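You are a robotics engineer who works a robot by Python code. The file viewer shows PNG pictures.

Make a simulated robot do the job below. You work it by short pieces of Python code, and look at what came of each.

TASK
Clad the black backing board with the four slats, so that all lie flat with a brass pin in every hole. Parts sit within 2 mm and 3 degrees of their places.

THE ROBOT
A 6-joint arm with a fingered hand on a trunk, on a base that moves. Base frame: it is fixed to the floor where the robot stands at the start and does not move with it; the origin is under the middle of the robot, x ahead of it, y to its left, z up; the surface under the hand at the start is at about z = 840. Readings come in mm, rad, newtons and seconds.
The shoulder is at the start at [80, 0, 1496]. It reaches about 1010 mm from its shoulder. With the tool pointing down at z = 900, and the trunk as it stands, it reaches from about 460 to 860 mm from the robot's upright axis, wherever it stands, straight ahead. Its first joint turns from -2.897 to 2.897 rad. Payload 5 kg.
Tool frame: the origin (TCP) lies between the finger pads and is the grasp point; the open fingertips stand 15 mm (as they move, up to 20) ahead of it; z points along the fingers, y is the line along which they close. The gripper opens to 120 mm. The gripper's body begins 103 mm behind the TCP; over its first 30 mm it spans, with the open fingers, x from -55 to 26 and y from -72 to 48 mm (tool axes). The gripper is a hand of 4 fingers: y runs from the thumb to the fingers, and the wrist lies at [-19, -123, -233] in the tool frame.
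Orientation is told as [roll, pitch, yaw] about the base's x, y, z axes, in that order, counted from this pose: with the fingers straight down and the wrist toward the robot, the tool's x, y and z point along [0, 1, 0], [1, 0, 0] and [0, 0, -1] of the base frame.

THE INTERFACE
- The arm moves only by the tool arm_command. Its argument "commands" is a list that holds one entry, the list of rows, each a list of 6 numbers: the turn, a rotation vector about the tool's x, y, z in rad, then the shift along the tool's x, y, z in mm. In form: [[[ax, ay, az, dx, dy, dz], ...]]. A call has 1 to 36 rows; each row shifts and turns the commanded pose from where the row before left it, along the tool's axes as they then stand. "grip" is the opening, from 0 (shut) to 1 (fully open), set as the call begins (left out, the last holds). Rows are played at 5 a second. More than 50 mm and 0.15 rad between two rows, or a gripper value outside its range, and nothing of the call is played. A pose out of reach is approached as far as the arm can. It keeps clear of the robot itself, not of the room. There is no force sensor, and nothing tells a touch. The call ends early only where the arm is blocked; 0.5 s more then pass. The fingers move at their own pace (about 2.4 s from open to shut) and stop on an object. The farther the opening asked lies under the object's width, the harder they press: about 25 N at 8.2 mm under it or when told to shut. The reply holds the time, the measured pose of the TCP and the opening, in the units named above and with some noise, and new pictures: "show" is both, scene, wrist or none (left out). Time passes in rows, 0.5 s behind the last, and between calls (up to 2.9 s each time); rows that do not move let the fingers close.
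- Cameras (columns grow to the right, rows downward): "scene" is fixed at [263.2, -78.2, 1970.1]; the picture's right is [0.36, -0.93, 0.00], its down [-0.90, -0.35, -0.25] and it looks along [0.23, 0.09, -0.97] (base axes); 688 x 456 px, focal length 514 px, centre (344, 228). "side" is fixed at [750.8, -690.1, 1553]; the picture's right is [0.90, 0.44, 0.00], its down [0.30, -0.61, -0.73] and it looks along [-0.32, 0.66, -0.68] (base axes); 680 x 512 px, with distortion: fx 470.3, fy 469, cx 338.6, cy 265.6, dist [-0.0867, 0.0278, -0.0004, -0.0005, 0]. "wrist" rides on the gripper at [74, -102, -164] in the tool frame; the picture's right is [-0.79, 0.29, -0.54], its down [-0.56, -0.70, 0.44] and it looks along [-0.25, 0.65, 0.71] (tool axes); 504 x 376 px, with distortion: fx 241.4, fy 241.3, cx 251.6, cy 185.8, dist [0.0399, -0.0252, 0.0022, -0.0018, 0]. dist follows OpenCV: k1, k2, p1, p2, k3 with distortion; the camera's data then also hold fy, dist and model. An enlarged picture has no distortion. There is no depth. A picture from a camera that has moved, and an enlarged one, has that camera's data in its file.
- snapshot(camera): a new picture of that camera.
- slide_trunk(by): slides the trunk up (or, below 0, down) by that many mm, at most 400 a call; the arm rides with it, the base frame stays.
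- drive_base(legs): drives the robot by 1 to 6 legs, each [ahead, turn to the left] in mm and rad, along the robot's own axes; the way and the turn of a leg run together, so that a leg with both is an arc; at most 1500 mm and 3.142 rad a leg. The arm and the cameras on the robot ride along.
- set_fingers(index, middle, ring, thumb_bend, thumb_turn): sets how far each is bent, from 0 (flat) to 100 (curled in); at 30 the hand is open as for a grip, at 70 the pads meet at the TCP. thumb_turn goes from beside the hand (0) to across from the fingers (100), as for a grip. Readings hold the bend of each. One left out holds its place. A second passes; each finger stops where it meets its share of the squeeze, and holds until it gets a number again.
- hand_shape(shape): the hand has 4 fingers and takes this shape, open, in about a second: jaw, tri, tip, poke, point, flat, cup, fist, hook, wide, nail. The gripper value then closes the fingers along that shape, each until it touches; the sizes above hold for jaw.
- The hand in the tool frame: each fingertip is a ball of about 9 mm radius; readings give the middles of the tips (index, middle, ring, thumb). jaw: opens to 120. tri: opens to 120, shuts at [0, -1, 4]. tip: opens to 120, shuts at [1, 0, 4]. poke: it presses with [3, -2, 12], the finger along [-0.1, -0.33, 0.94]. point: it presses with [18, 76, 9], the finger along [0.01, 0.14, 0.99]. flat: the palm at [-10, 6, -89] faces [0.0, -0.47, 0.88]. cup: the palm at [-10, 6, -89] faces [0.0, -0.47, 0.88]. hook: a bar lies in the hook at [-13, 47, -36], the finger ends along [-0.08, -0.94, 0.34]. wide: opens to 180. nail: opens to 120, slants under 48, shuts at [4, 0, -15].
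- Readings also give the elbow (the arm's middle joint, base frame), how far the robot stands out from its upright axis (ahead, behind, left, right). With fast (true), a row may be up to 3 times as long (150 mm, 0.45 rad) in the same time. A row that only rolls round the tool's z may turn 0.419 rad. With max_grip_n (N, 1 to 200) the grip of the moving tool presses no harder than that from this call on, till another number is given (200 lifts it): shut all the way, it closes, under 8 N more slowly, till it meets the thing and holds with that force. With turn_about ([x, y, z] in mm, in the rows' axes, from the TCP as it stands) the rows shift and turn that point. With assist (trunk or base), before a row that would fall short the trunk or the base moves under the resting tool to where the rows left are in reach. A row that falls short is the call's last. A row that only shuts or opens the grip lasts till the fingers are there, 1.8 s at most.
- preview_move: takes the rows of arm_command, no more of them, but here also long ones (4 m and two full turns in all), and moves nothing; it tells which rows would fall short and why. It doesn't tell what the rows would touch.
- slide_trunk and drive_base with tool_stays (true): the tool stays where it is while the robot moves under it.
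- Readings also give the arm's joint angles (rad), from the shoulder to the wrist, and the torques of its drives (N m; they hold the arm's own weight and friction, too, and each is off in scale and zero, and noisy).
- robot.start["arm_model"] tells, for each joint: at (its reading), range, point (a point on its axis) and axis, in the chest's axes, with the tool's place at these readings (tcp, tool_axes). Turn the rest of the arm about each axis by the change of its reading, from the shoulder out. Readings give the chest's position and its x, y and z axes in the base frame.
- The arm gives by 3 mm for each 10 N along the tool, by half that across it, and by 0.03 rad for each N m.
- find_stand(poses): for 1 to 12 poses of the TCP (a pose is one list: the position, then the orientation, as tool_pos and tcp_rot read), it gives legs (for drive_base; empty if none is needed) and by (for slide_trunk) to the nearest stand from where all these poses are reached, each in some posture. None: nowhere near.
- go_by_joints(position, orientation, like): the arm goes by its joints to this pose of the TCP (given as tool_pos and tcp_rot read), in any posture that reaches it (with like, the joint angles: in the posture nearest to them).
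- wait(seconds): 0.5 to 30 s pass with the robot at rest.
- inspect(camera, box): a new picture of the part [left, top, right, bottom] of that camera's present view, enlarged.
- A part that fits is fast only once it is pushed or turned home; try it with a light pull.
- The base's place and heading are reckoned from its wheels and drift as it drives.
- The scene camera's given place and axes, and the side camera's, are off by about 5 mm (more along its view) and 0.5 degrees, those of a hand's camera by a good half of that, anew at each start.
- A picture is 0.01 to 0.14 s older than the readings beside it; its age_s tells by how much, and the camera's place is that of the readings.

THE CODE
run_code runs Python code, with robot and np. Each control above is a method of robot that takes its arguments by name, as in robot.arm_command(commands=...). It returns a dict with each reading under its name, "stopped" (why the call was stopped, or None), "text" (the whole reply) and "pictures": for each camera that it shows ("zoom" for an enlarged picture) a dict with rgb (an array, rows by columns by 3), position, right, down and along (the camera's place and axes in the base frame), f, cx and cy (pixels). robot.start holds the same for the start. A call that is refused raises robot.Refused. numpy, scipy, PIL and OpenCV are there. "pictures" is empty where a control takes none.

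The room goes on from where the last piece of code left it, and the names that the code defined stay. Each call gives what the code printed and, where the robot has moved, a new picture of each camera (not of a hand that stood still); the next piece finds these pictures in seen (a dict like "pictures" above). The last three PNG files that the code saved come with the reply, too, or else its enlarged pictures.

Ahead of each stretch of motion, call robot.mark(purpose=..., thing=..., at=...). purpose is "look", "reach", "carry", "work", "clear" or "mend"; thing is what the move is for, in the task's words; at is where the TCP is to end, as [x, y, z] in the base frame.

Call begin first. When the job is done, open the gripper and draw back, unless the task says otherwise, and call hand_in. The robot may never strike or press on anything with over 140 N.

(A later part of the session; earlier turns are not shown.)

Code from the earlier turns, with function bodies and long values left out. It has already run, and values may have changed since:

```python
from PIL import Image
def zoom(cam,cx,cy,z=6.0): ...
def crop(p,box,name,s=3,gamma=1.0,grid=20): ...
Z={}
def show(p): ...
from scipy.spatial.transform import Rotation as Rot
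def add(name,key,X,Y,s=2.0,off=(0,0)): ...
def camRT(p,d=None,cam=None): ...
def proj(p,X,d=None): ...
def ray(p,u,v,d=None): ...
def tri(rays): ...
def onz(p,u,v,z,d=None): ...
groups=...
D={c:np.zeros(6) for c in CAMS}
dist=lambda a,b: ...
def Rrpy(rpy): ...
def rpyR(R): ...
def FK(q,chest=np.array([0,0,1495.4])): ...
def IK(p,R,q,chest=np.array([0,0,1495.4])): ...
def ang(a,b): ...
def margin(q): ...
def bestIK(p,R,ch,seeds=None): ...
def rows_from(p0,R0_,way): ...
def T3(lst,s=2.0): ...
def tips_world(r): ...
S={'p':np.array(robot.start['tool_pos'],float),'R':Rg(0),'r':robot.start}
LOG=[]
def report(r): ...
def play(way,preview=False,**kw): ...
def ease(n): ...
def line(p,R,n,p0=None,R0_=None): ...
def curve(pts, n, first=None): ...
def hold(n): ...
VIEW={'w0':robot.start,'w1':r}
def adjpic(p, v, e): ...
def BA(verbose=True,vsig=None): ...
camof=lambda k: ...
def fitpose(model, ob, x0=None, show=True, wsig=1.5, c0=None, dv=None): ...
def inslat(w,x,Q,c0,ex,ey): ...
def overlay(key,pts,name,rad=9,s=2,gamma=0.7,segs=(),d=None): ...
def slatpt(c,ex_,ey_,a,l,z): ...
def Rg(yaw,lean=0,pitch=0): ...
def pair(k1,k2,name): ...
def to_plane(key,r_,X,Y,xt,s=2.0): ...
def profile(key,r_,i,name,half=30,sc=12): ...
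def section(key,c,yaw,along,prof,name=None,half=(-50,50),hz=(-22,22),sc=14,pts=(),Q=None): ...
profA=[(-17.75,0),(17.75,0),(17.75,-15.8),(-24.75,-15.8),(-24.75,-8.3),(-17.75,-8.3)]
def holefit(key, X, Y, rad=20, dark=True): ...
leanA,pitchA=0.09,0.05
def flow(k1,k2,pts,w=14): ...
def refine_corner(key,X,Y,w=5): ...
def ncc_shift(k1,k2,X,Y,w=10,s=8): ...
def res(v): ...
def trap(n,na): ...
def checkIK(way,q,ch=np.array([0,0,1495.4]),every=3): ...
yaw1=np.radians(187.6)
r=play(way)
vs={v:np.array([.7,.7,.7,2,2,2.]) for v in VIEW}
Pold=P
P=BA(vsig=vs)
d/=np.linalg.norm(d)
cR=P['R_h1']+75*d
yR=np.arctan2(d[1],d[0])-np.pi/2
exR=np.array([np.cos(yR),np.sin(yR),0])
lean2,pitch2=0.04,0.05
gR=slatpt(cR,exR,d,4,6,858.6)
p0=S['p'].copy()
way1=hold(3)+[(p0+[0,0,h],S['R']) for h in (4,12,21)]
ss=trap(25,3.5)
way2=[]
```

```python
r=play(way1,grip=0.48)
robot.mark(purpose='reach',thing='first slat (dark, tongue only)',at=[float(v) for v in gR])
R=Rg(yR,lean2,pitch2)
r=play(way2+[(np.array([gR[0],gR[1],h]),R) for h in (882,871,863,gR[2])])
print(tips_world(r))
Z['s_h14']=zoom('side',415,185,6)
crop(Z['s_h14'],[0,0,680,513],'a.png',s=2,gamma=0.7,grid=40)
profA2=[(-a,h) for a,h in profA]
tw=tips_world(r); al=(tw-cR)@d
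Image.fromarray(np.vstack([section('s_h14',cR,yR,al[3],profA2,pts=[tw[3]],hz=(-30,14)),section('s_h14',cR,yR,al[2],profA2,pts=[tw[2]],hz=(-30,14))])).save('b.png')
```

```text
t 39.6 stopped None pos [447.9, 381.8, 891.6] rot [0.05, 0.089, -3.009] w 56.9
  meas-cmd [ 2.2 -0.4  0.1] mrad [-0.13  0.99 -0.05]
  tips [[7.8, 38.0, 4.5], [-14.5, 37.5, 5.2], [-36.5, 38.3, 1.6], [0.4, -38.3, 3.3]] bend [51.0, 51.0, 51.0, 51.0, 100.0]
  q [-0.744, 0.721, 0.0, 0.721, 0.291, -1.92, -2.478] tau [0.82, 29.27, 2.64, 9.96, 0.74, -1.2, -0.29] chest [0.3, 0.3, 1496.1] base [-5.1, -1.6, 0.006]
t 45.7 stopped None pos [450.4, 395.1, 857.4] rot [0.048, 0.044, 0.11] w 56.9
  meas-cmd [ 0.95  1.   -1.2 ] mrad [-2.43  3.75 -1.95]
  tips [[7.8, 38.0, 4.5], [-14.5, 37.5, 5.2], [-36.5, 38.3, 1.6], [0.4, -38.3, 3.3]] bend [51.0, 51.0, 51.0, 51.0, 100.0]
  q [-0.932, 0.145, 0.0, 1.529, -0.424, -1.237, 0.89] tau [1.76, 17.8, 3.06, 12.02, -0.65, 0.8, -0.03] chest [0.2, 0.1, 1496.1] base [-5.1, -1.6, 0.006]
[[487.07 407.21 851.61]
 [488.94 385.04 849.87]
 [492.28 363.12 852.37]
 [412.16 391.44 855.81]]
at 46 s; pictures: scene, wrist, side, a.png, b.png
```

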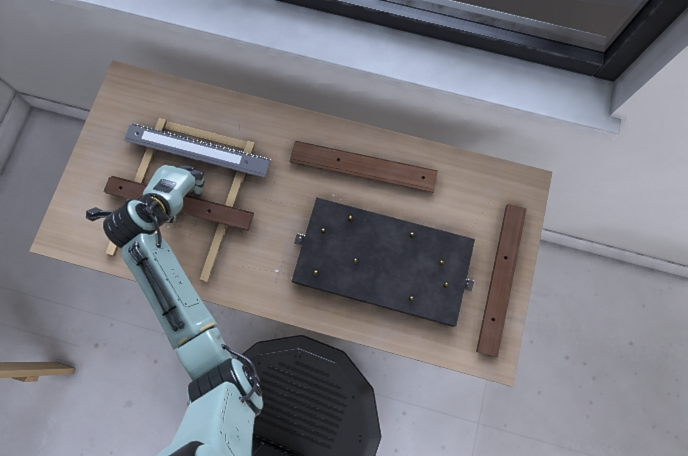

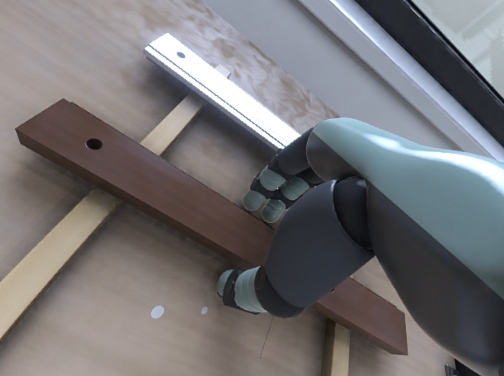

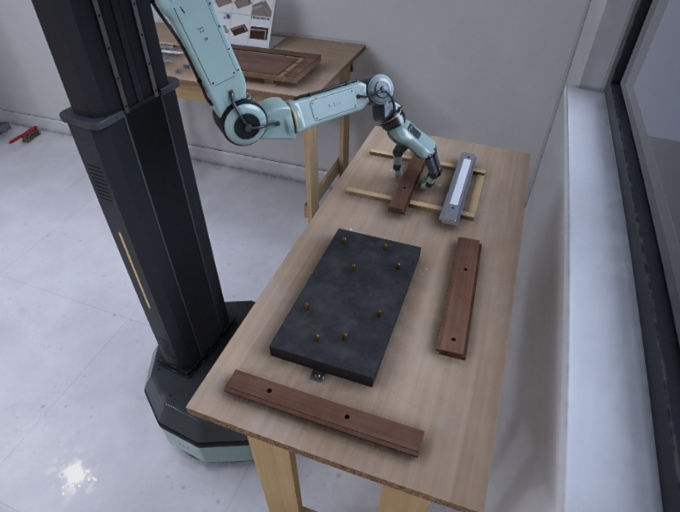

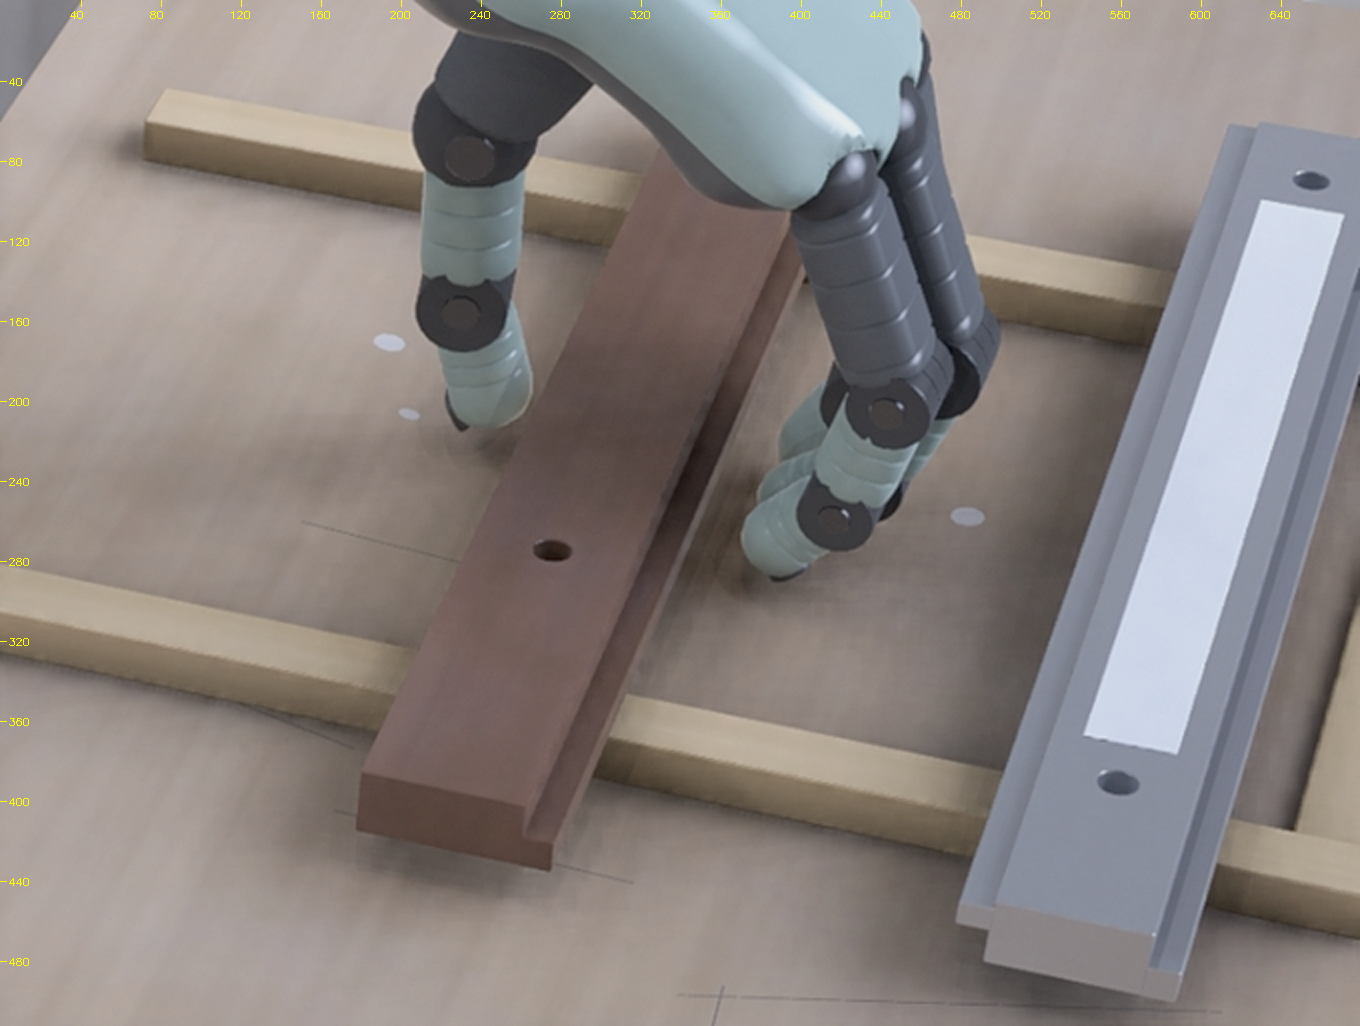

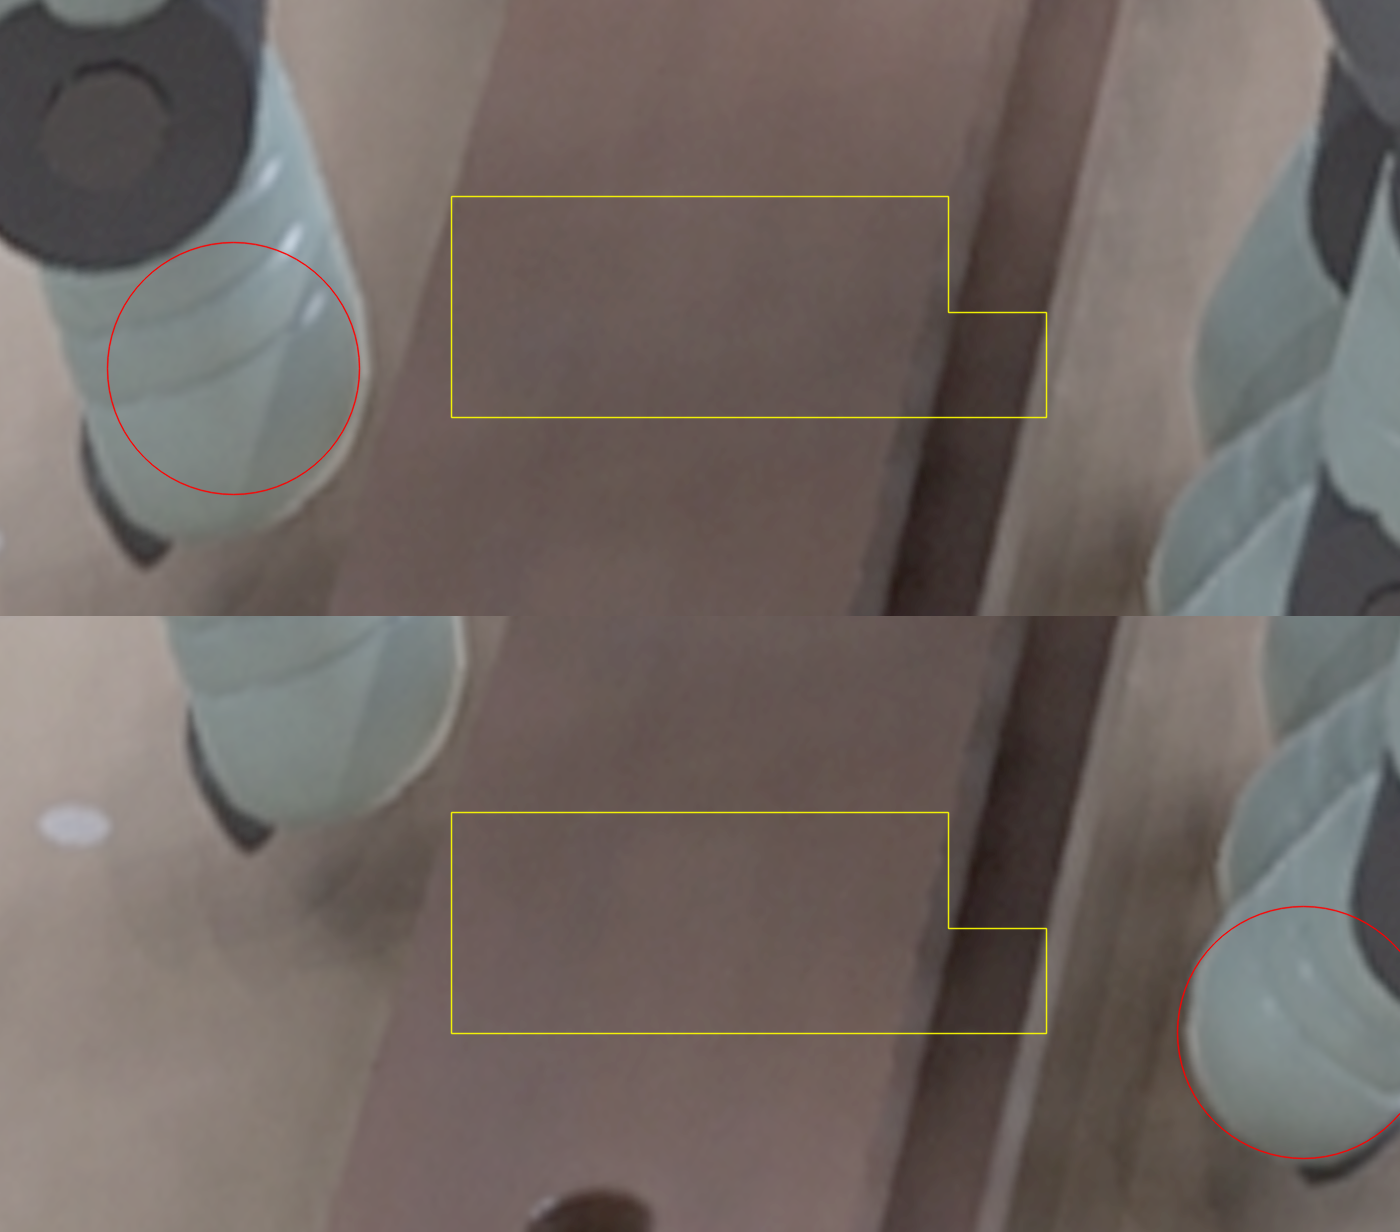

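```python
dB=P['p4L']-P['p4R']; dB[2]=0; dB/=np.linalg.norm(dB); yBd=np.arctan2(dB[1],dB[0])-np.pi/2; exB=np.array([np.cos(yBd),np.sin(yBd),0])
cT=P['p4L']-135*dB
tg=slatpt(cT,exB,dB,4,6,899.0); print(tg,np.degrees(yBd))
Rt=Rg(yBd,lean2,pitch2)
def carry(p0,R0_,p1,R1,zc,n,nup=3,ndown=3):
    # lift, level travel at height zc, and descent, with rounded corners
    ss=trap(n,min(4,n/3)); rv=Rot.from_matrix(R0_.T@R1).as_rotvec(); way=[]
    up=p0[2]+(zc-p0[2])*ease(nup+2); dn=zc+(p1[2]-zc)*ease(ndown+2)
    for z in up[:nup]: way.append((np.array([p0[0],p0[1],z]),R0_))
    for i,s_ in enumerate(ss):
        p=p0+(p1-p0)*s_; p[2]=up[nup+i] if i<2 else (dn[i-(n-2)] if i>=n-2 else zc)
        way.append((p,R0_@Rot.from_rotvec(rv*s_).as_matrix()))
    for z in dn[2:]: way.append((np.array([p1[0],p1[1],z]),R1))
    return way
way=carry(S['p']+[0,0,2.5],S['R'],tg,Rt,925,16,nup=4)
checkIK(way+[(tg-[0,0,22],Rt)],np.array(r['joint angles']))
play(way+[(tg-[0,0,22],Rt)],preview=True);
```

```text
[427.24 -89.1  899.  ] 5.863241282016268
0 [449.45 394.1  866.97] [-0.93  0.14  0.    1.56 -0.42 -1.26  0.88] 0.0
3 [449.45 394.1  907.69] [-0.93  0.15  0.    1.67 -0.41 -1.37  0.83] 0.0
6 [447.17 344.41 925.  ] [-0.86  0.06  0.    1.83 -0.37 -1.41  0.74] 0.0
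9 [441.93 230.43 925.  ] [-0.64 -0.14  0.    2.05 -0.26 -1.35  0.53] 0.0
12 [436.55 113.53 925.  ] [-0.28 -0.29  0.    2.17 -0.06 -1.28  0.19] 0.0
15 [431.18  -3.37 925.  ] [ 0.19 -0.32  0.    2.19  0.21 -1.3  -0.27] 0.0
18 [427.55 -82.28 921.84] [ 0.48 -0.26  0.    2.14  0.36 -1.39 -0.54] 0.0
21 [427.24 -89.1  902.16] [ 0.51 -0.26  0.    2.08  0.38 -1.34 -0.59] 0.0
23 [427.24 -89.1  877.  ] [ 0.51 -0.27  0.    2.01  0.38 -1.27 -0.62] 0.0
24 rows, max 0.0007821094272909298 39.008800495727755
would fall short: row 13, 14, 15, 16, 17, 18, 19, 20, 21, 22, 23, 24 (row 13: the arm would meet the robot's body; short by 5.0 mm and 0.0 rad; another posture of the arm reaches the last pose; with assist the robot looks for a place from which the rows are in reach)
fingertips at the last pose, as now bent (base frame): [[463.0, -78.0, 870.0], [466.0, -100.0, 869.0], [468.0, -122.0, 872.0], [388.0, -93.0, 875.0]]
at 46 s; pictures: scene, wrist, side
```

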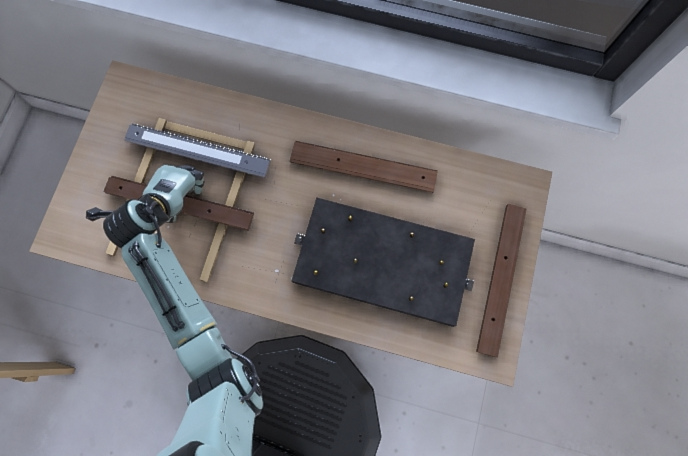

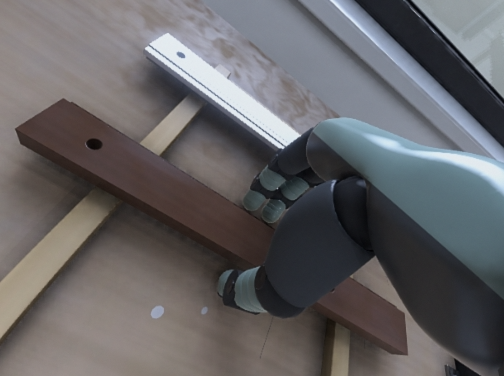

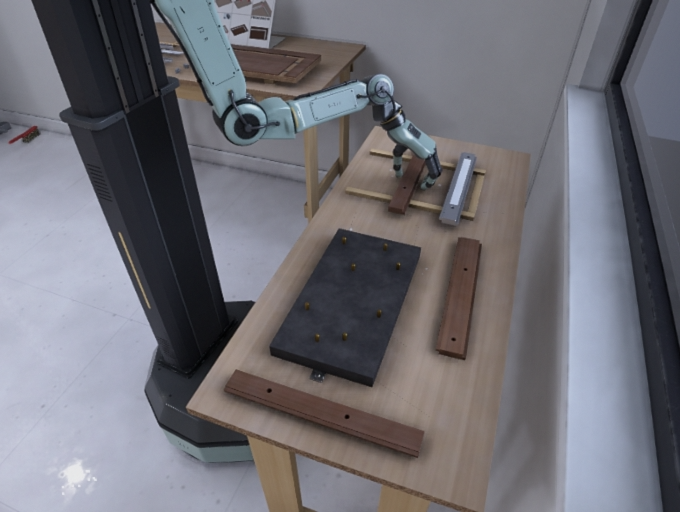

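```python
def test(pts,Rr):
    way=[(np.array(p,float),Rr) for p in pts]
    t=robot.preview_move(commands=[rows_from(S['p'],S['R'],way)])['text'].split('\n')[0]
    q=np.array(r['joint angles']); qs=[]
    for p,R_ in way: q,e=IK(p,R_,q); qs.append(round(q[1],3))
    print(pts[-2:],qs,t[:150])
for dz in (0,30,60):
    test([[520,200,925-dz],[520,-89,925-dz],[470,-89,925-dz],[450,-89,925-dz],[440,-89,920-dz],[433,-89,915-dz],[427,-89,905-dz],[427,-89,880-dz],[420,-89,880-dz]],Rt)
```

```text
[[427, -89, 880], [420, -89, 880]] [np.float64(-0.017), np.float64(-0.042), np.float64(-0.154), np.float64(-0.199), np.float64(-0.224), np.float64(-0.243), np.float64(-0.26), np.float64(-0.267), np.float64(-0.282)] every row is in reach
[[427, -89, 850], [420, -89, 850]] [np.float64(-0.029), np.float64(-0.055), np.float64(-0.167), np.float64(-0.212), np.float64(-0.236), np.float64(-0.253), np.float64(-0.268), np.float64(-0.269), np.float64(-0.284)] every row is in reach
[[427, -89, 820], [420, -89, 820]] [np.float64(-0.035), np.float64(-0.061), np.float64(-0.174), np.float64(-0.218), np.float64(-0.24), np.float64(-0.256), np.float64(-0.268), np.float64(-0.264), np.float64(-0.279)] every row is in reach
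at 46 s; pictures: scene, wrist, side
```

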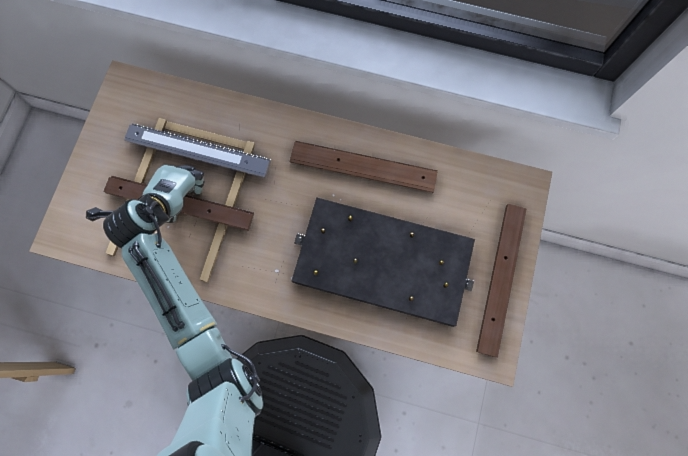

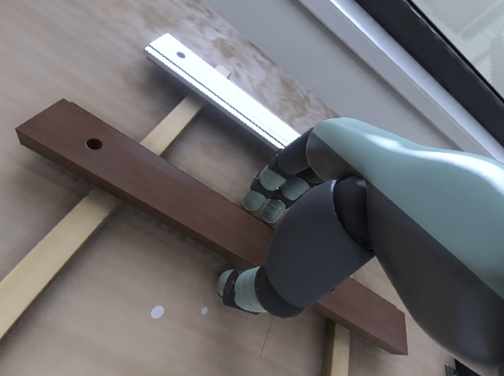

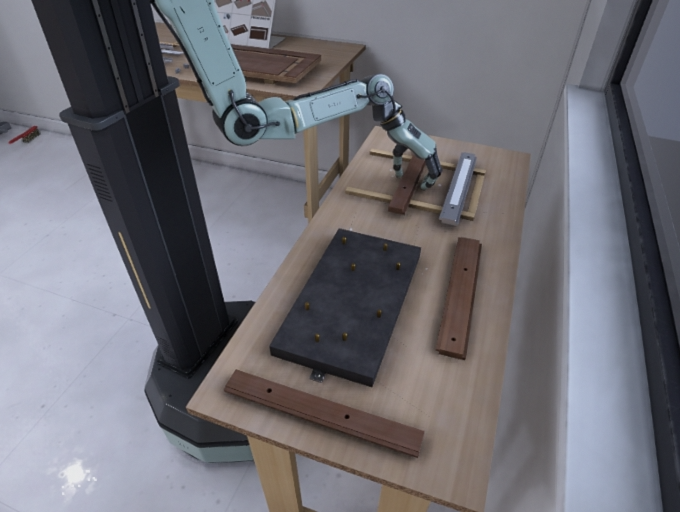

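```python
r=play([(S['p']+[0,0,2.5],S['R'])]*3,grip=0.0,max_grip_n=20)
print(tips_world(r))
Z['s_h15']=zoom('side',415,185,6)
tw=tips_world(r); al=(tw-cR)@d
Image.fromarray(np.vstack([section('s_h15',cR,yR,al[3],profA2,pts=[tw[3]],hz=(-30,14)),section('s_h15',cR,yR,al[2],profA2,pts=[tw[2]],hz=(-30,14))])).save('b.png')
way=carry(S['p'],S['R'],tg,Rt,925,18,nup=4)
for i,(p,R_) in enumerate(way):
    p[0]+=np.interp(p[1],[-89,-75,-40,20,100,250,394],[0,9,27,42,42,22,0])
play(way+[(tg-[0,0,22],Rt)],preview=True);
```

```text
t 46.8 stopped None pos [450.3, 394.3, 859.2] rot [0.048, 0.044, 0.11] w 39.8
  meas-cmd [ 0.85  0.2  -1.9 ] mrad [-2.43  3.75 -1.95]
  tips [[7.9, 26.7, 5.0], [-15.0, 25.7, 5.7], [-36.1, 26.2, 1.7], [0.1, -34.3, 3.0]] bend [59.0, 59.0, 59.0, 55.0, 100.0]
  q [-0.93, 0.143, 0.0, 1.534, -0.422, -1.243, 0.887] tau [2.23, 18.32, 2.86, 11.82, -0.45, 0.72, -0.12] chest [0.5, 0.1, 1496.1] base [-5.1, -1.6, 0.006]
[[475.72 405.29 853.41]
 [477.15 382.47 851.66]
 [480.12 361.4  854.62]
 [416.08 390.77 857.72]]
26 rows, max 0.0006734831179449661 34.994252959833446
every row is in reach
fingertips at the last pose, as now bent (base frame): [[451.0, -79.0, 871.0], [453.0, -101.0, 870.0], [456.0, -122.0, 873.0], [392.0, -93.0, 875.0]]
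at 47 s; pictures: scene, wrist, side, b.png
```

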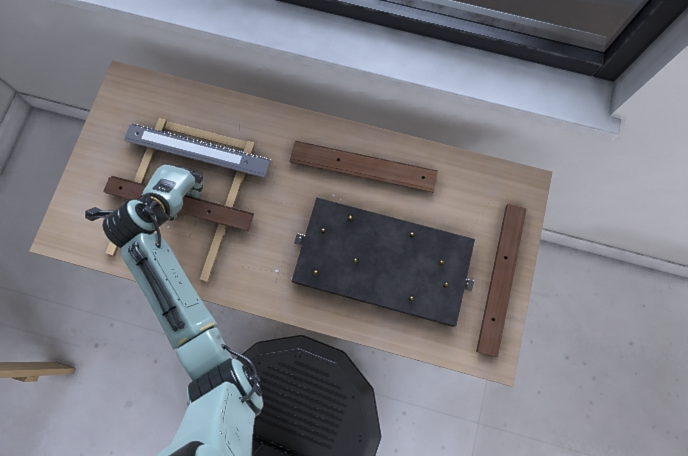

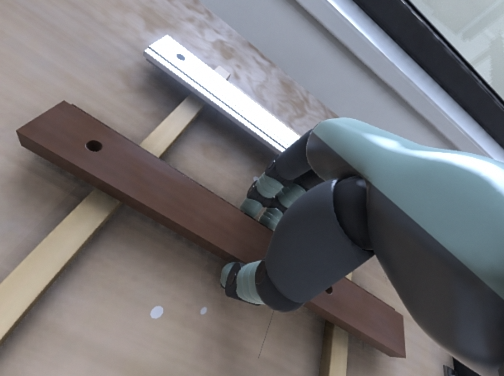

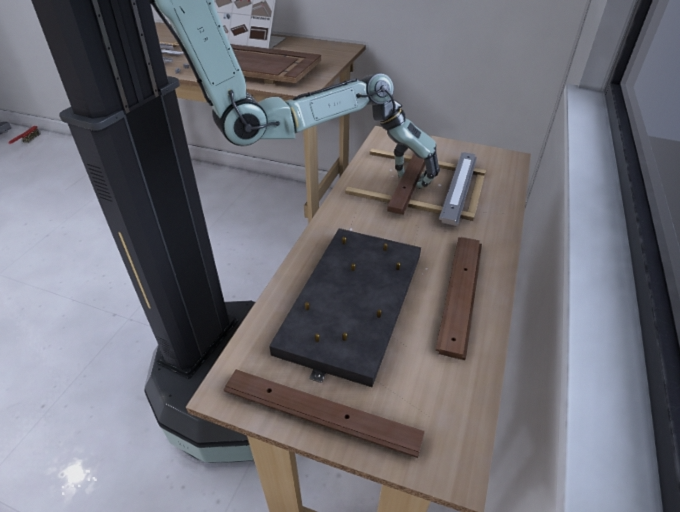

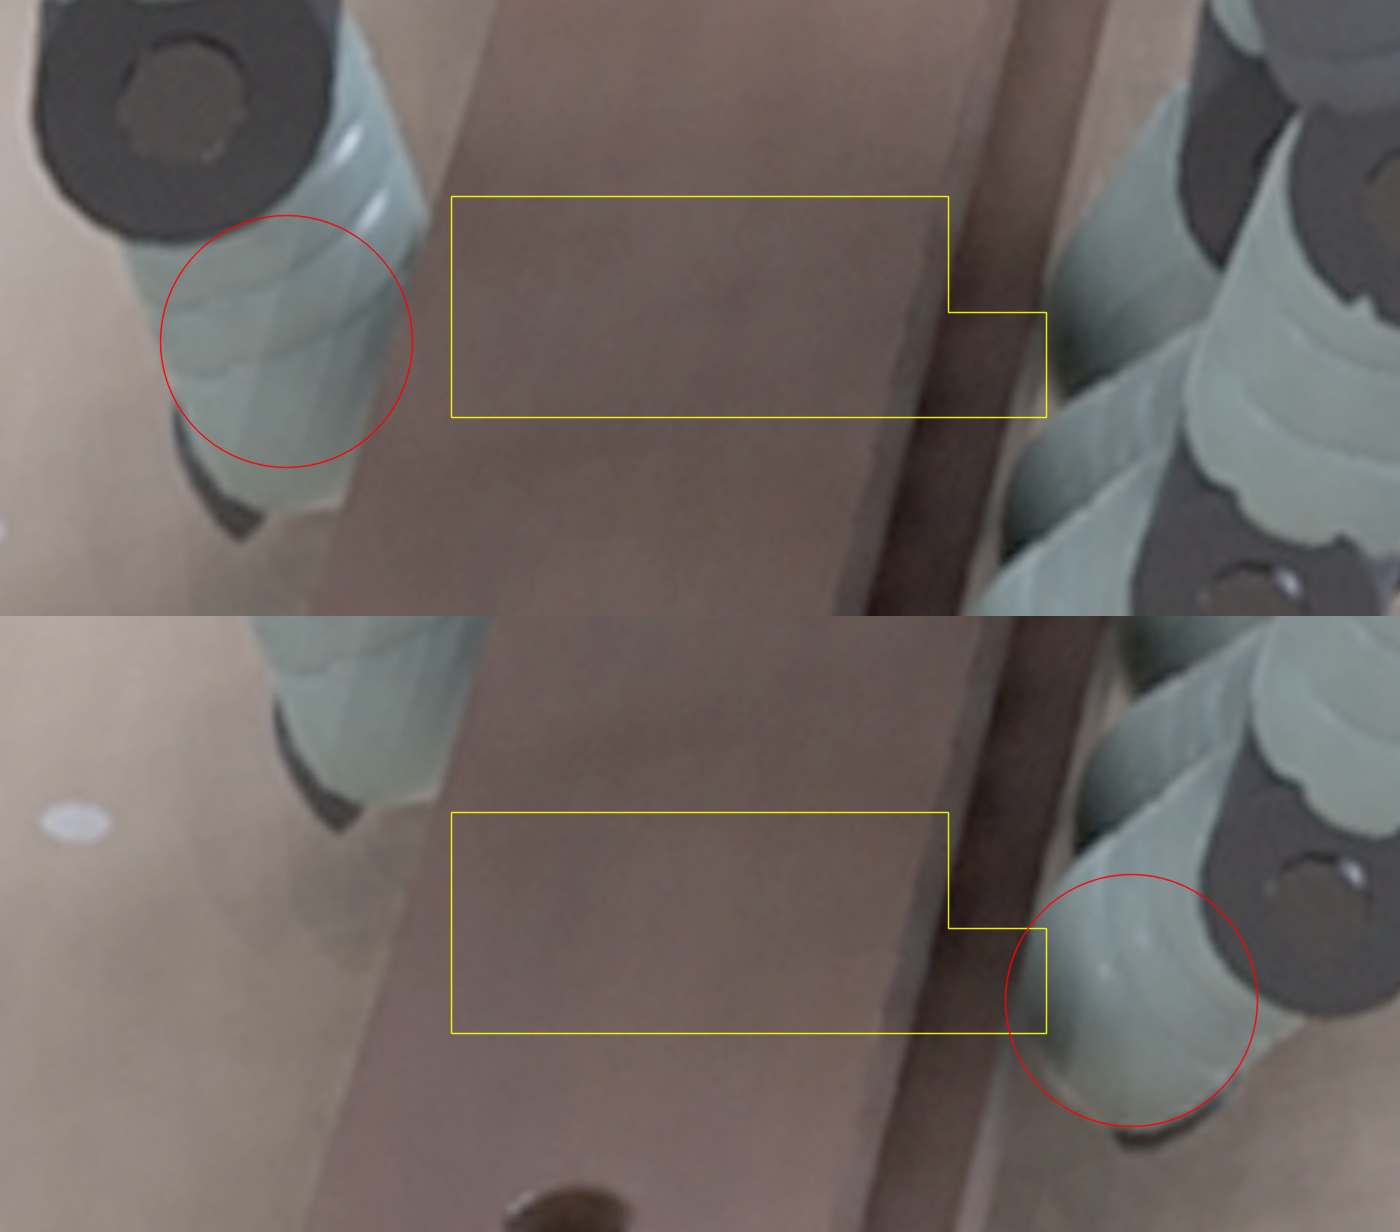

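```python
robot.mark(purpose='carry',thing='first slat (dark, tongue only)',at=[float(tg[0]),float(tg[1]),884.0])
r=play(hold(2)+way)
def zoomat(cam,key,X,z=6):
    p=seen[cam] if cam!='wrist' else robot.snapshot(camera='wrist')['pictures']['wrist']
    uv=proj(p,X,D[cam]); Z[key]=zoom(cam,uv[0],uv[1],z); return 2*proj(Z[key],X,D[cam])-0.5
for cam,c in (('scene','c'),('side','s'),('wrist','w')):
    for n in ('p4L','p4R'):
        print(cam,n,zoomat(cam,c+'16_'+n,P[n]+[0,0,15],6 if cam!='wrist' else 3))
def two(k1,k2,name,s=2):
    ims=[]
    for k in (k1,k2):
        H,W=Z[k]['rgb'].shape[:2]; crop(Z[k],[0,0,W,H],'tmp.jpg',s=s,gamma=0.7,grid=40); ims.append(np.array(Image.open('tmp.jpg')))
    Image.fromarray(np.hstack(ims)).save(name)
two('c16_p4L','c16_p4R','a.png',1); two('s16_p4L','s16_p4R','b.png',1); two('w16_p4L','w16_p4R','c.png',1)
```

```text
t 52.5 stopped None pos [425.6, -90.5, 898.7] rot [0.047, 0.044, 0.102] w 36.4
  meas-cmd [-1.64 -1.4  -0.3 ] mrad [-3.39  3.67 -0.21]
  tips [[7.9, 26.7, 5.0], [-13.8, 26.0, 4.3], [-34.8, 24.8, 0.8], [0.3, -30.1, 3.7]] bend [59.0, 59.0, 60.0, 56.0, 100.0]
  q [0.508, -0.262, 0.0, 2.07, 0.375, -1.332, -0.595] tau [1.14, 7.5, 3.56, 12.42, 1.22, 0.99, -0.17] chest [0.5, -0.1, 1496.1] base [-5.1, -1.6, 0.006]
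scene p4L [685.78 455.79]
scene p4R [687.95 461.42]
side p4L [680.22 512.53]
side p4R [683.38 508.9 ]
wrist p4L [500.8  375.22]
wrist p4R [503.18 379.95]
at 53 s; pictures: scene, wrist, side, a.png, b.png, c.png
```

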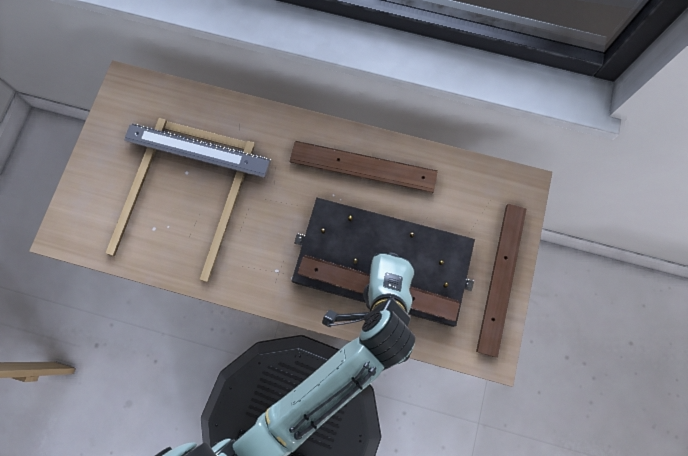

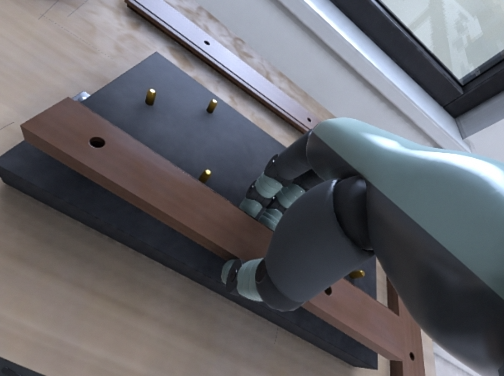

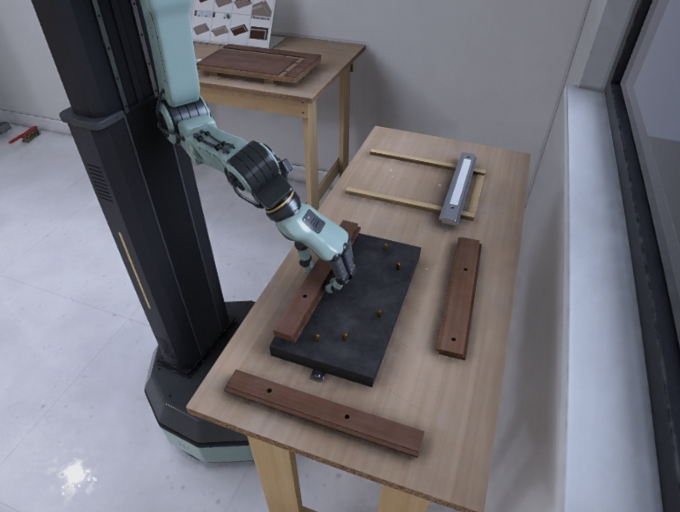

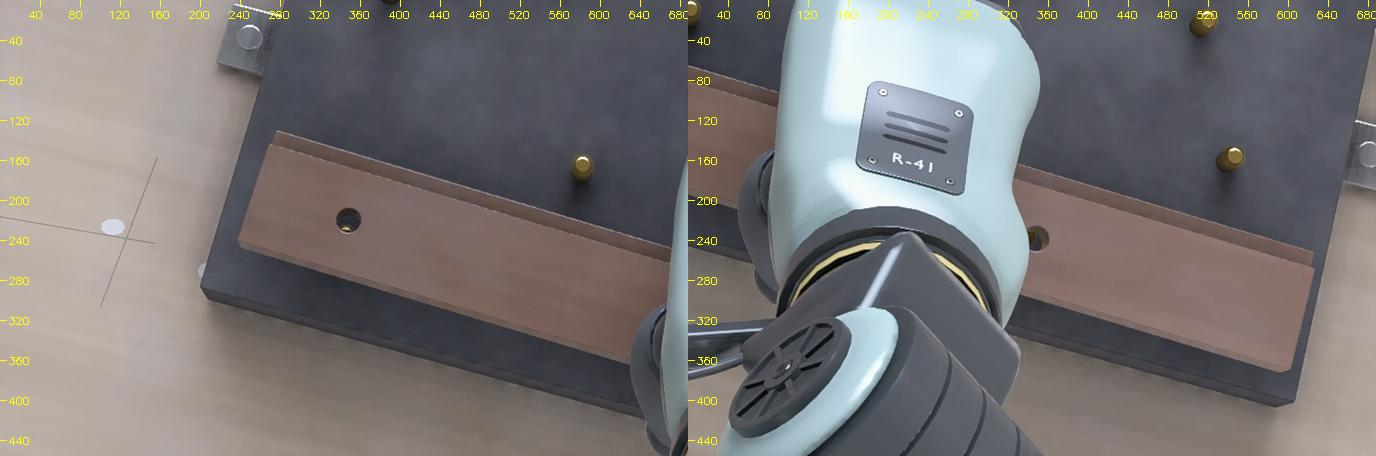

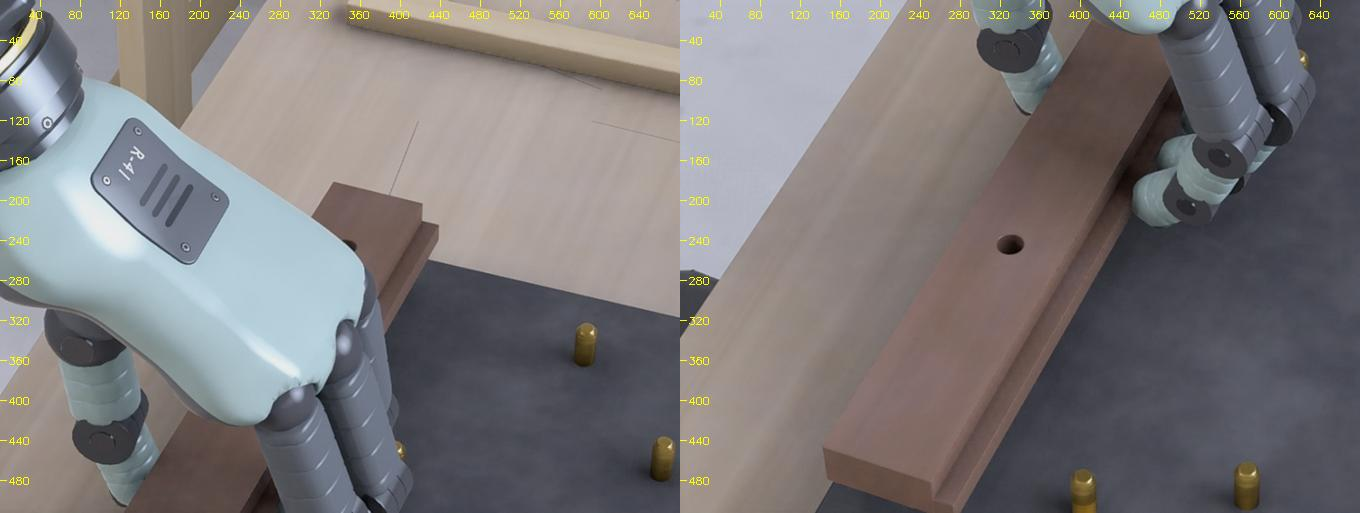

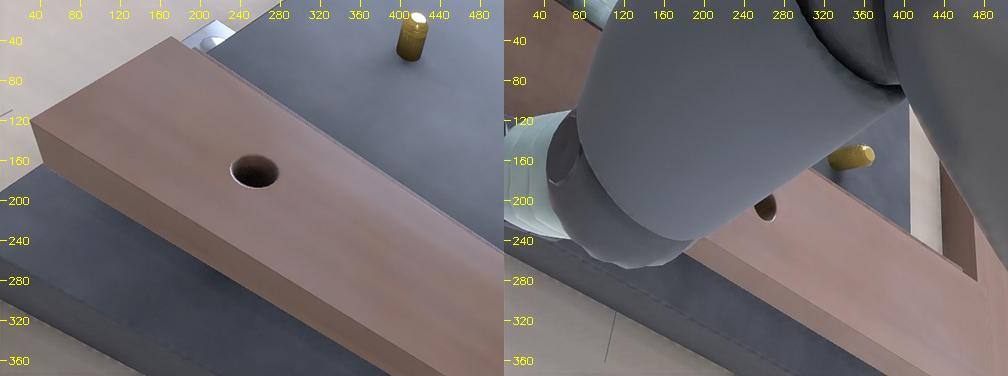

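```python
crop(Z['c16_p4L'],[200,100,440,280],'a.png',s=5,gamma=0.7,grid=20)
crop(Z['c16_p4R'],[310,200,650,400],'b.png',s=4,gamma=0.7,grid=20)
crop(Z['s16_p4R'],[120,210,400,513],'c.png',s=4,gamma=0.7,grid=20)
```

```text
at 53 s; pictures: a.png, b.png, c.png
```

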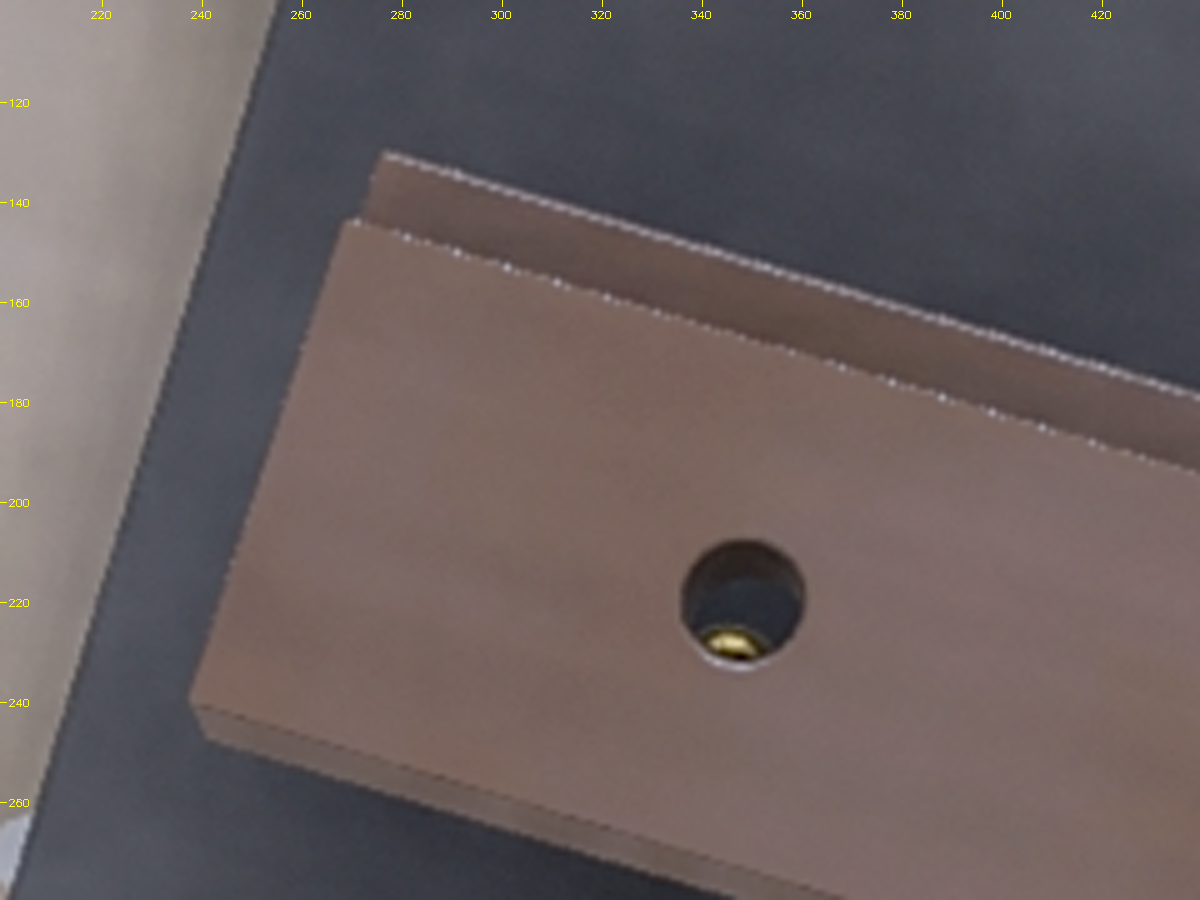

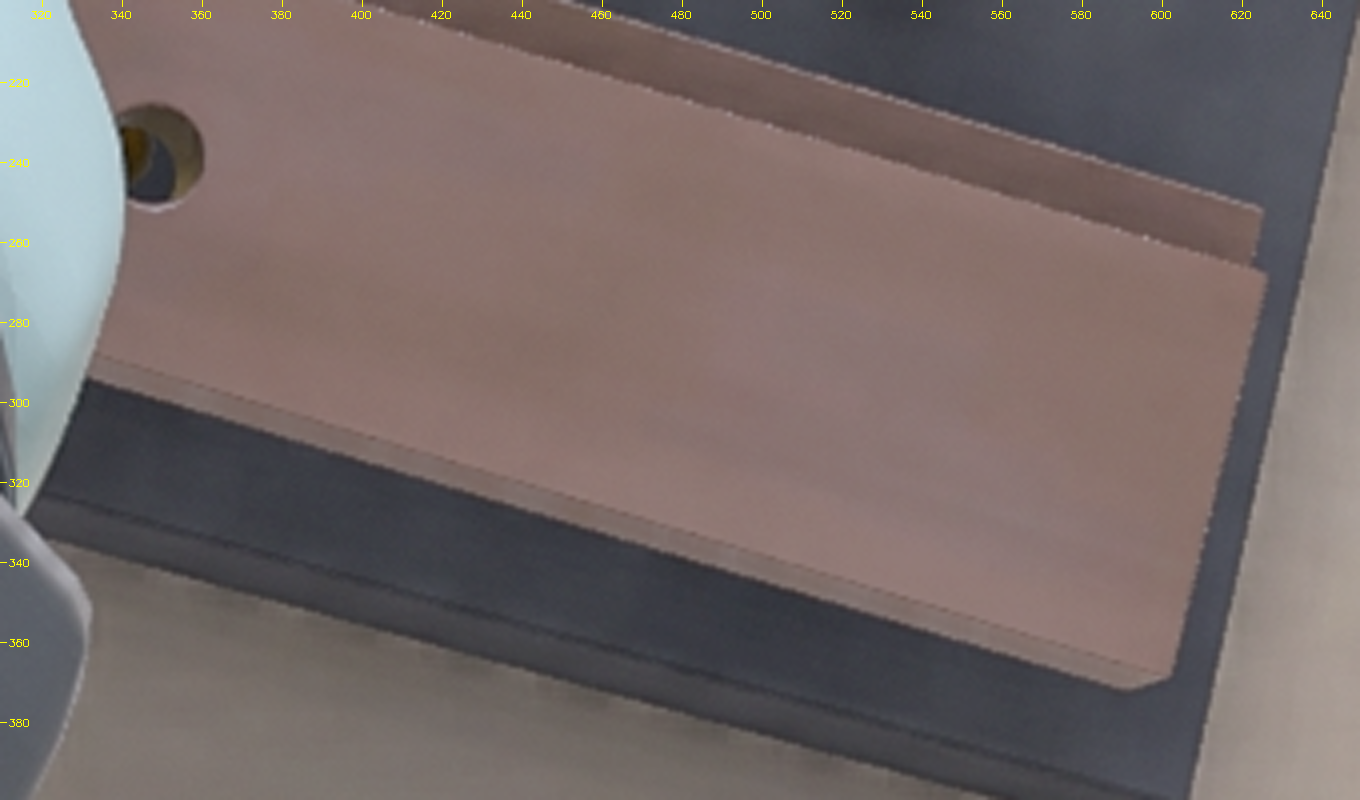

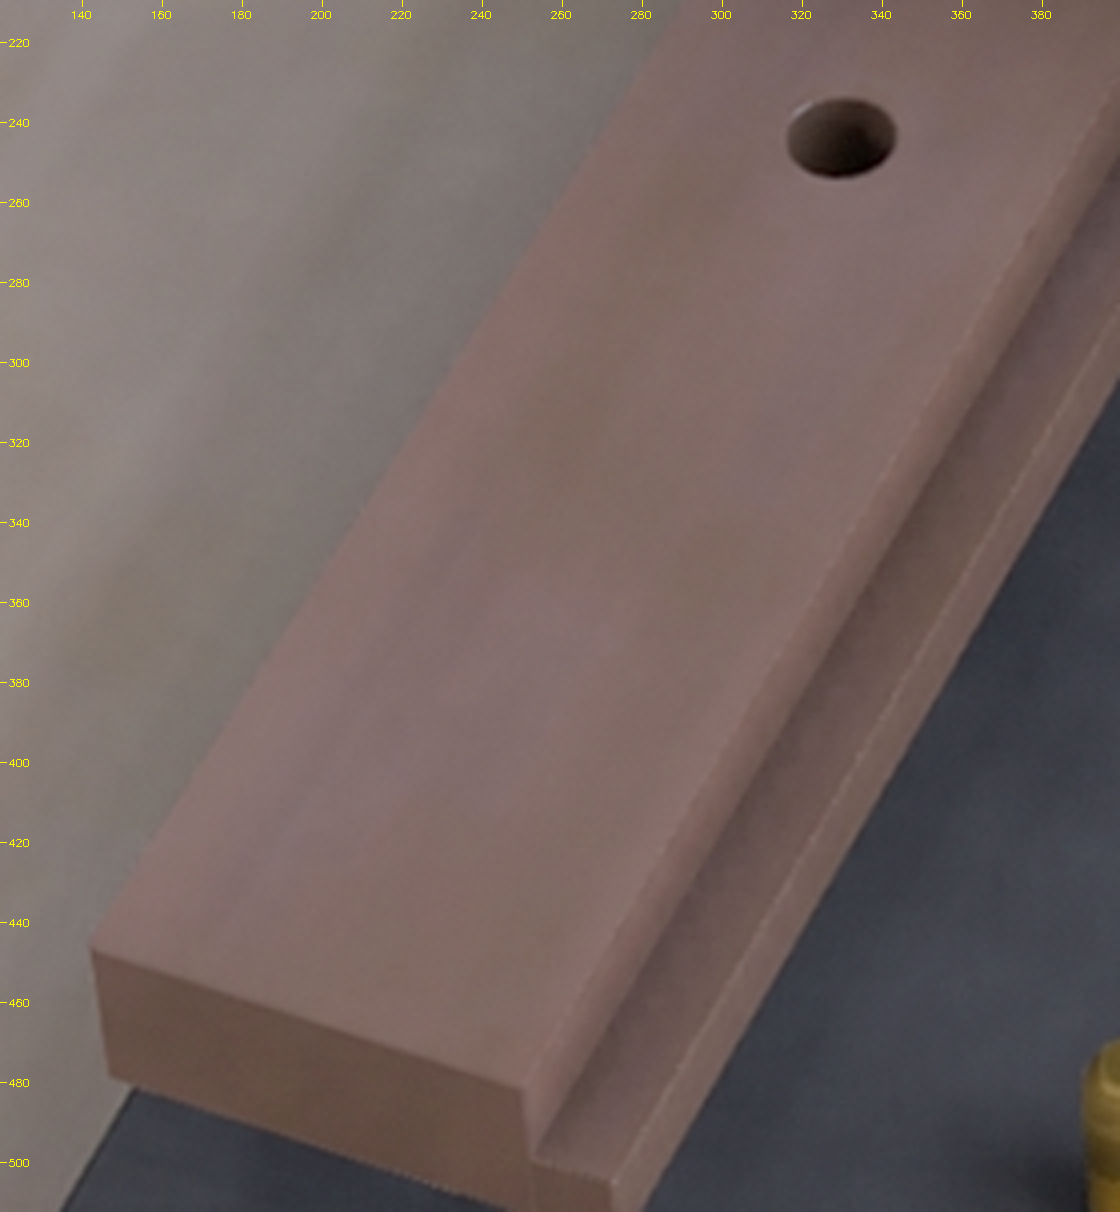

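```python
from matplotlib.path import Path as _P
```

```text
Traceback (most recent call last):
  File "code53", line 2, in <module>
    from matplotlib.path import Path as _P
ModuleNotFoundError: No module named 'matplotlib'
at 53 s; pictures: none, as the robot has not moved
```

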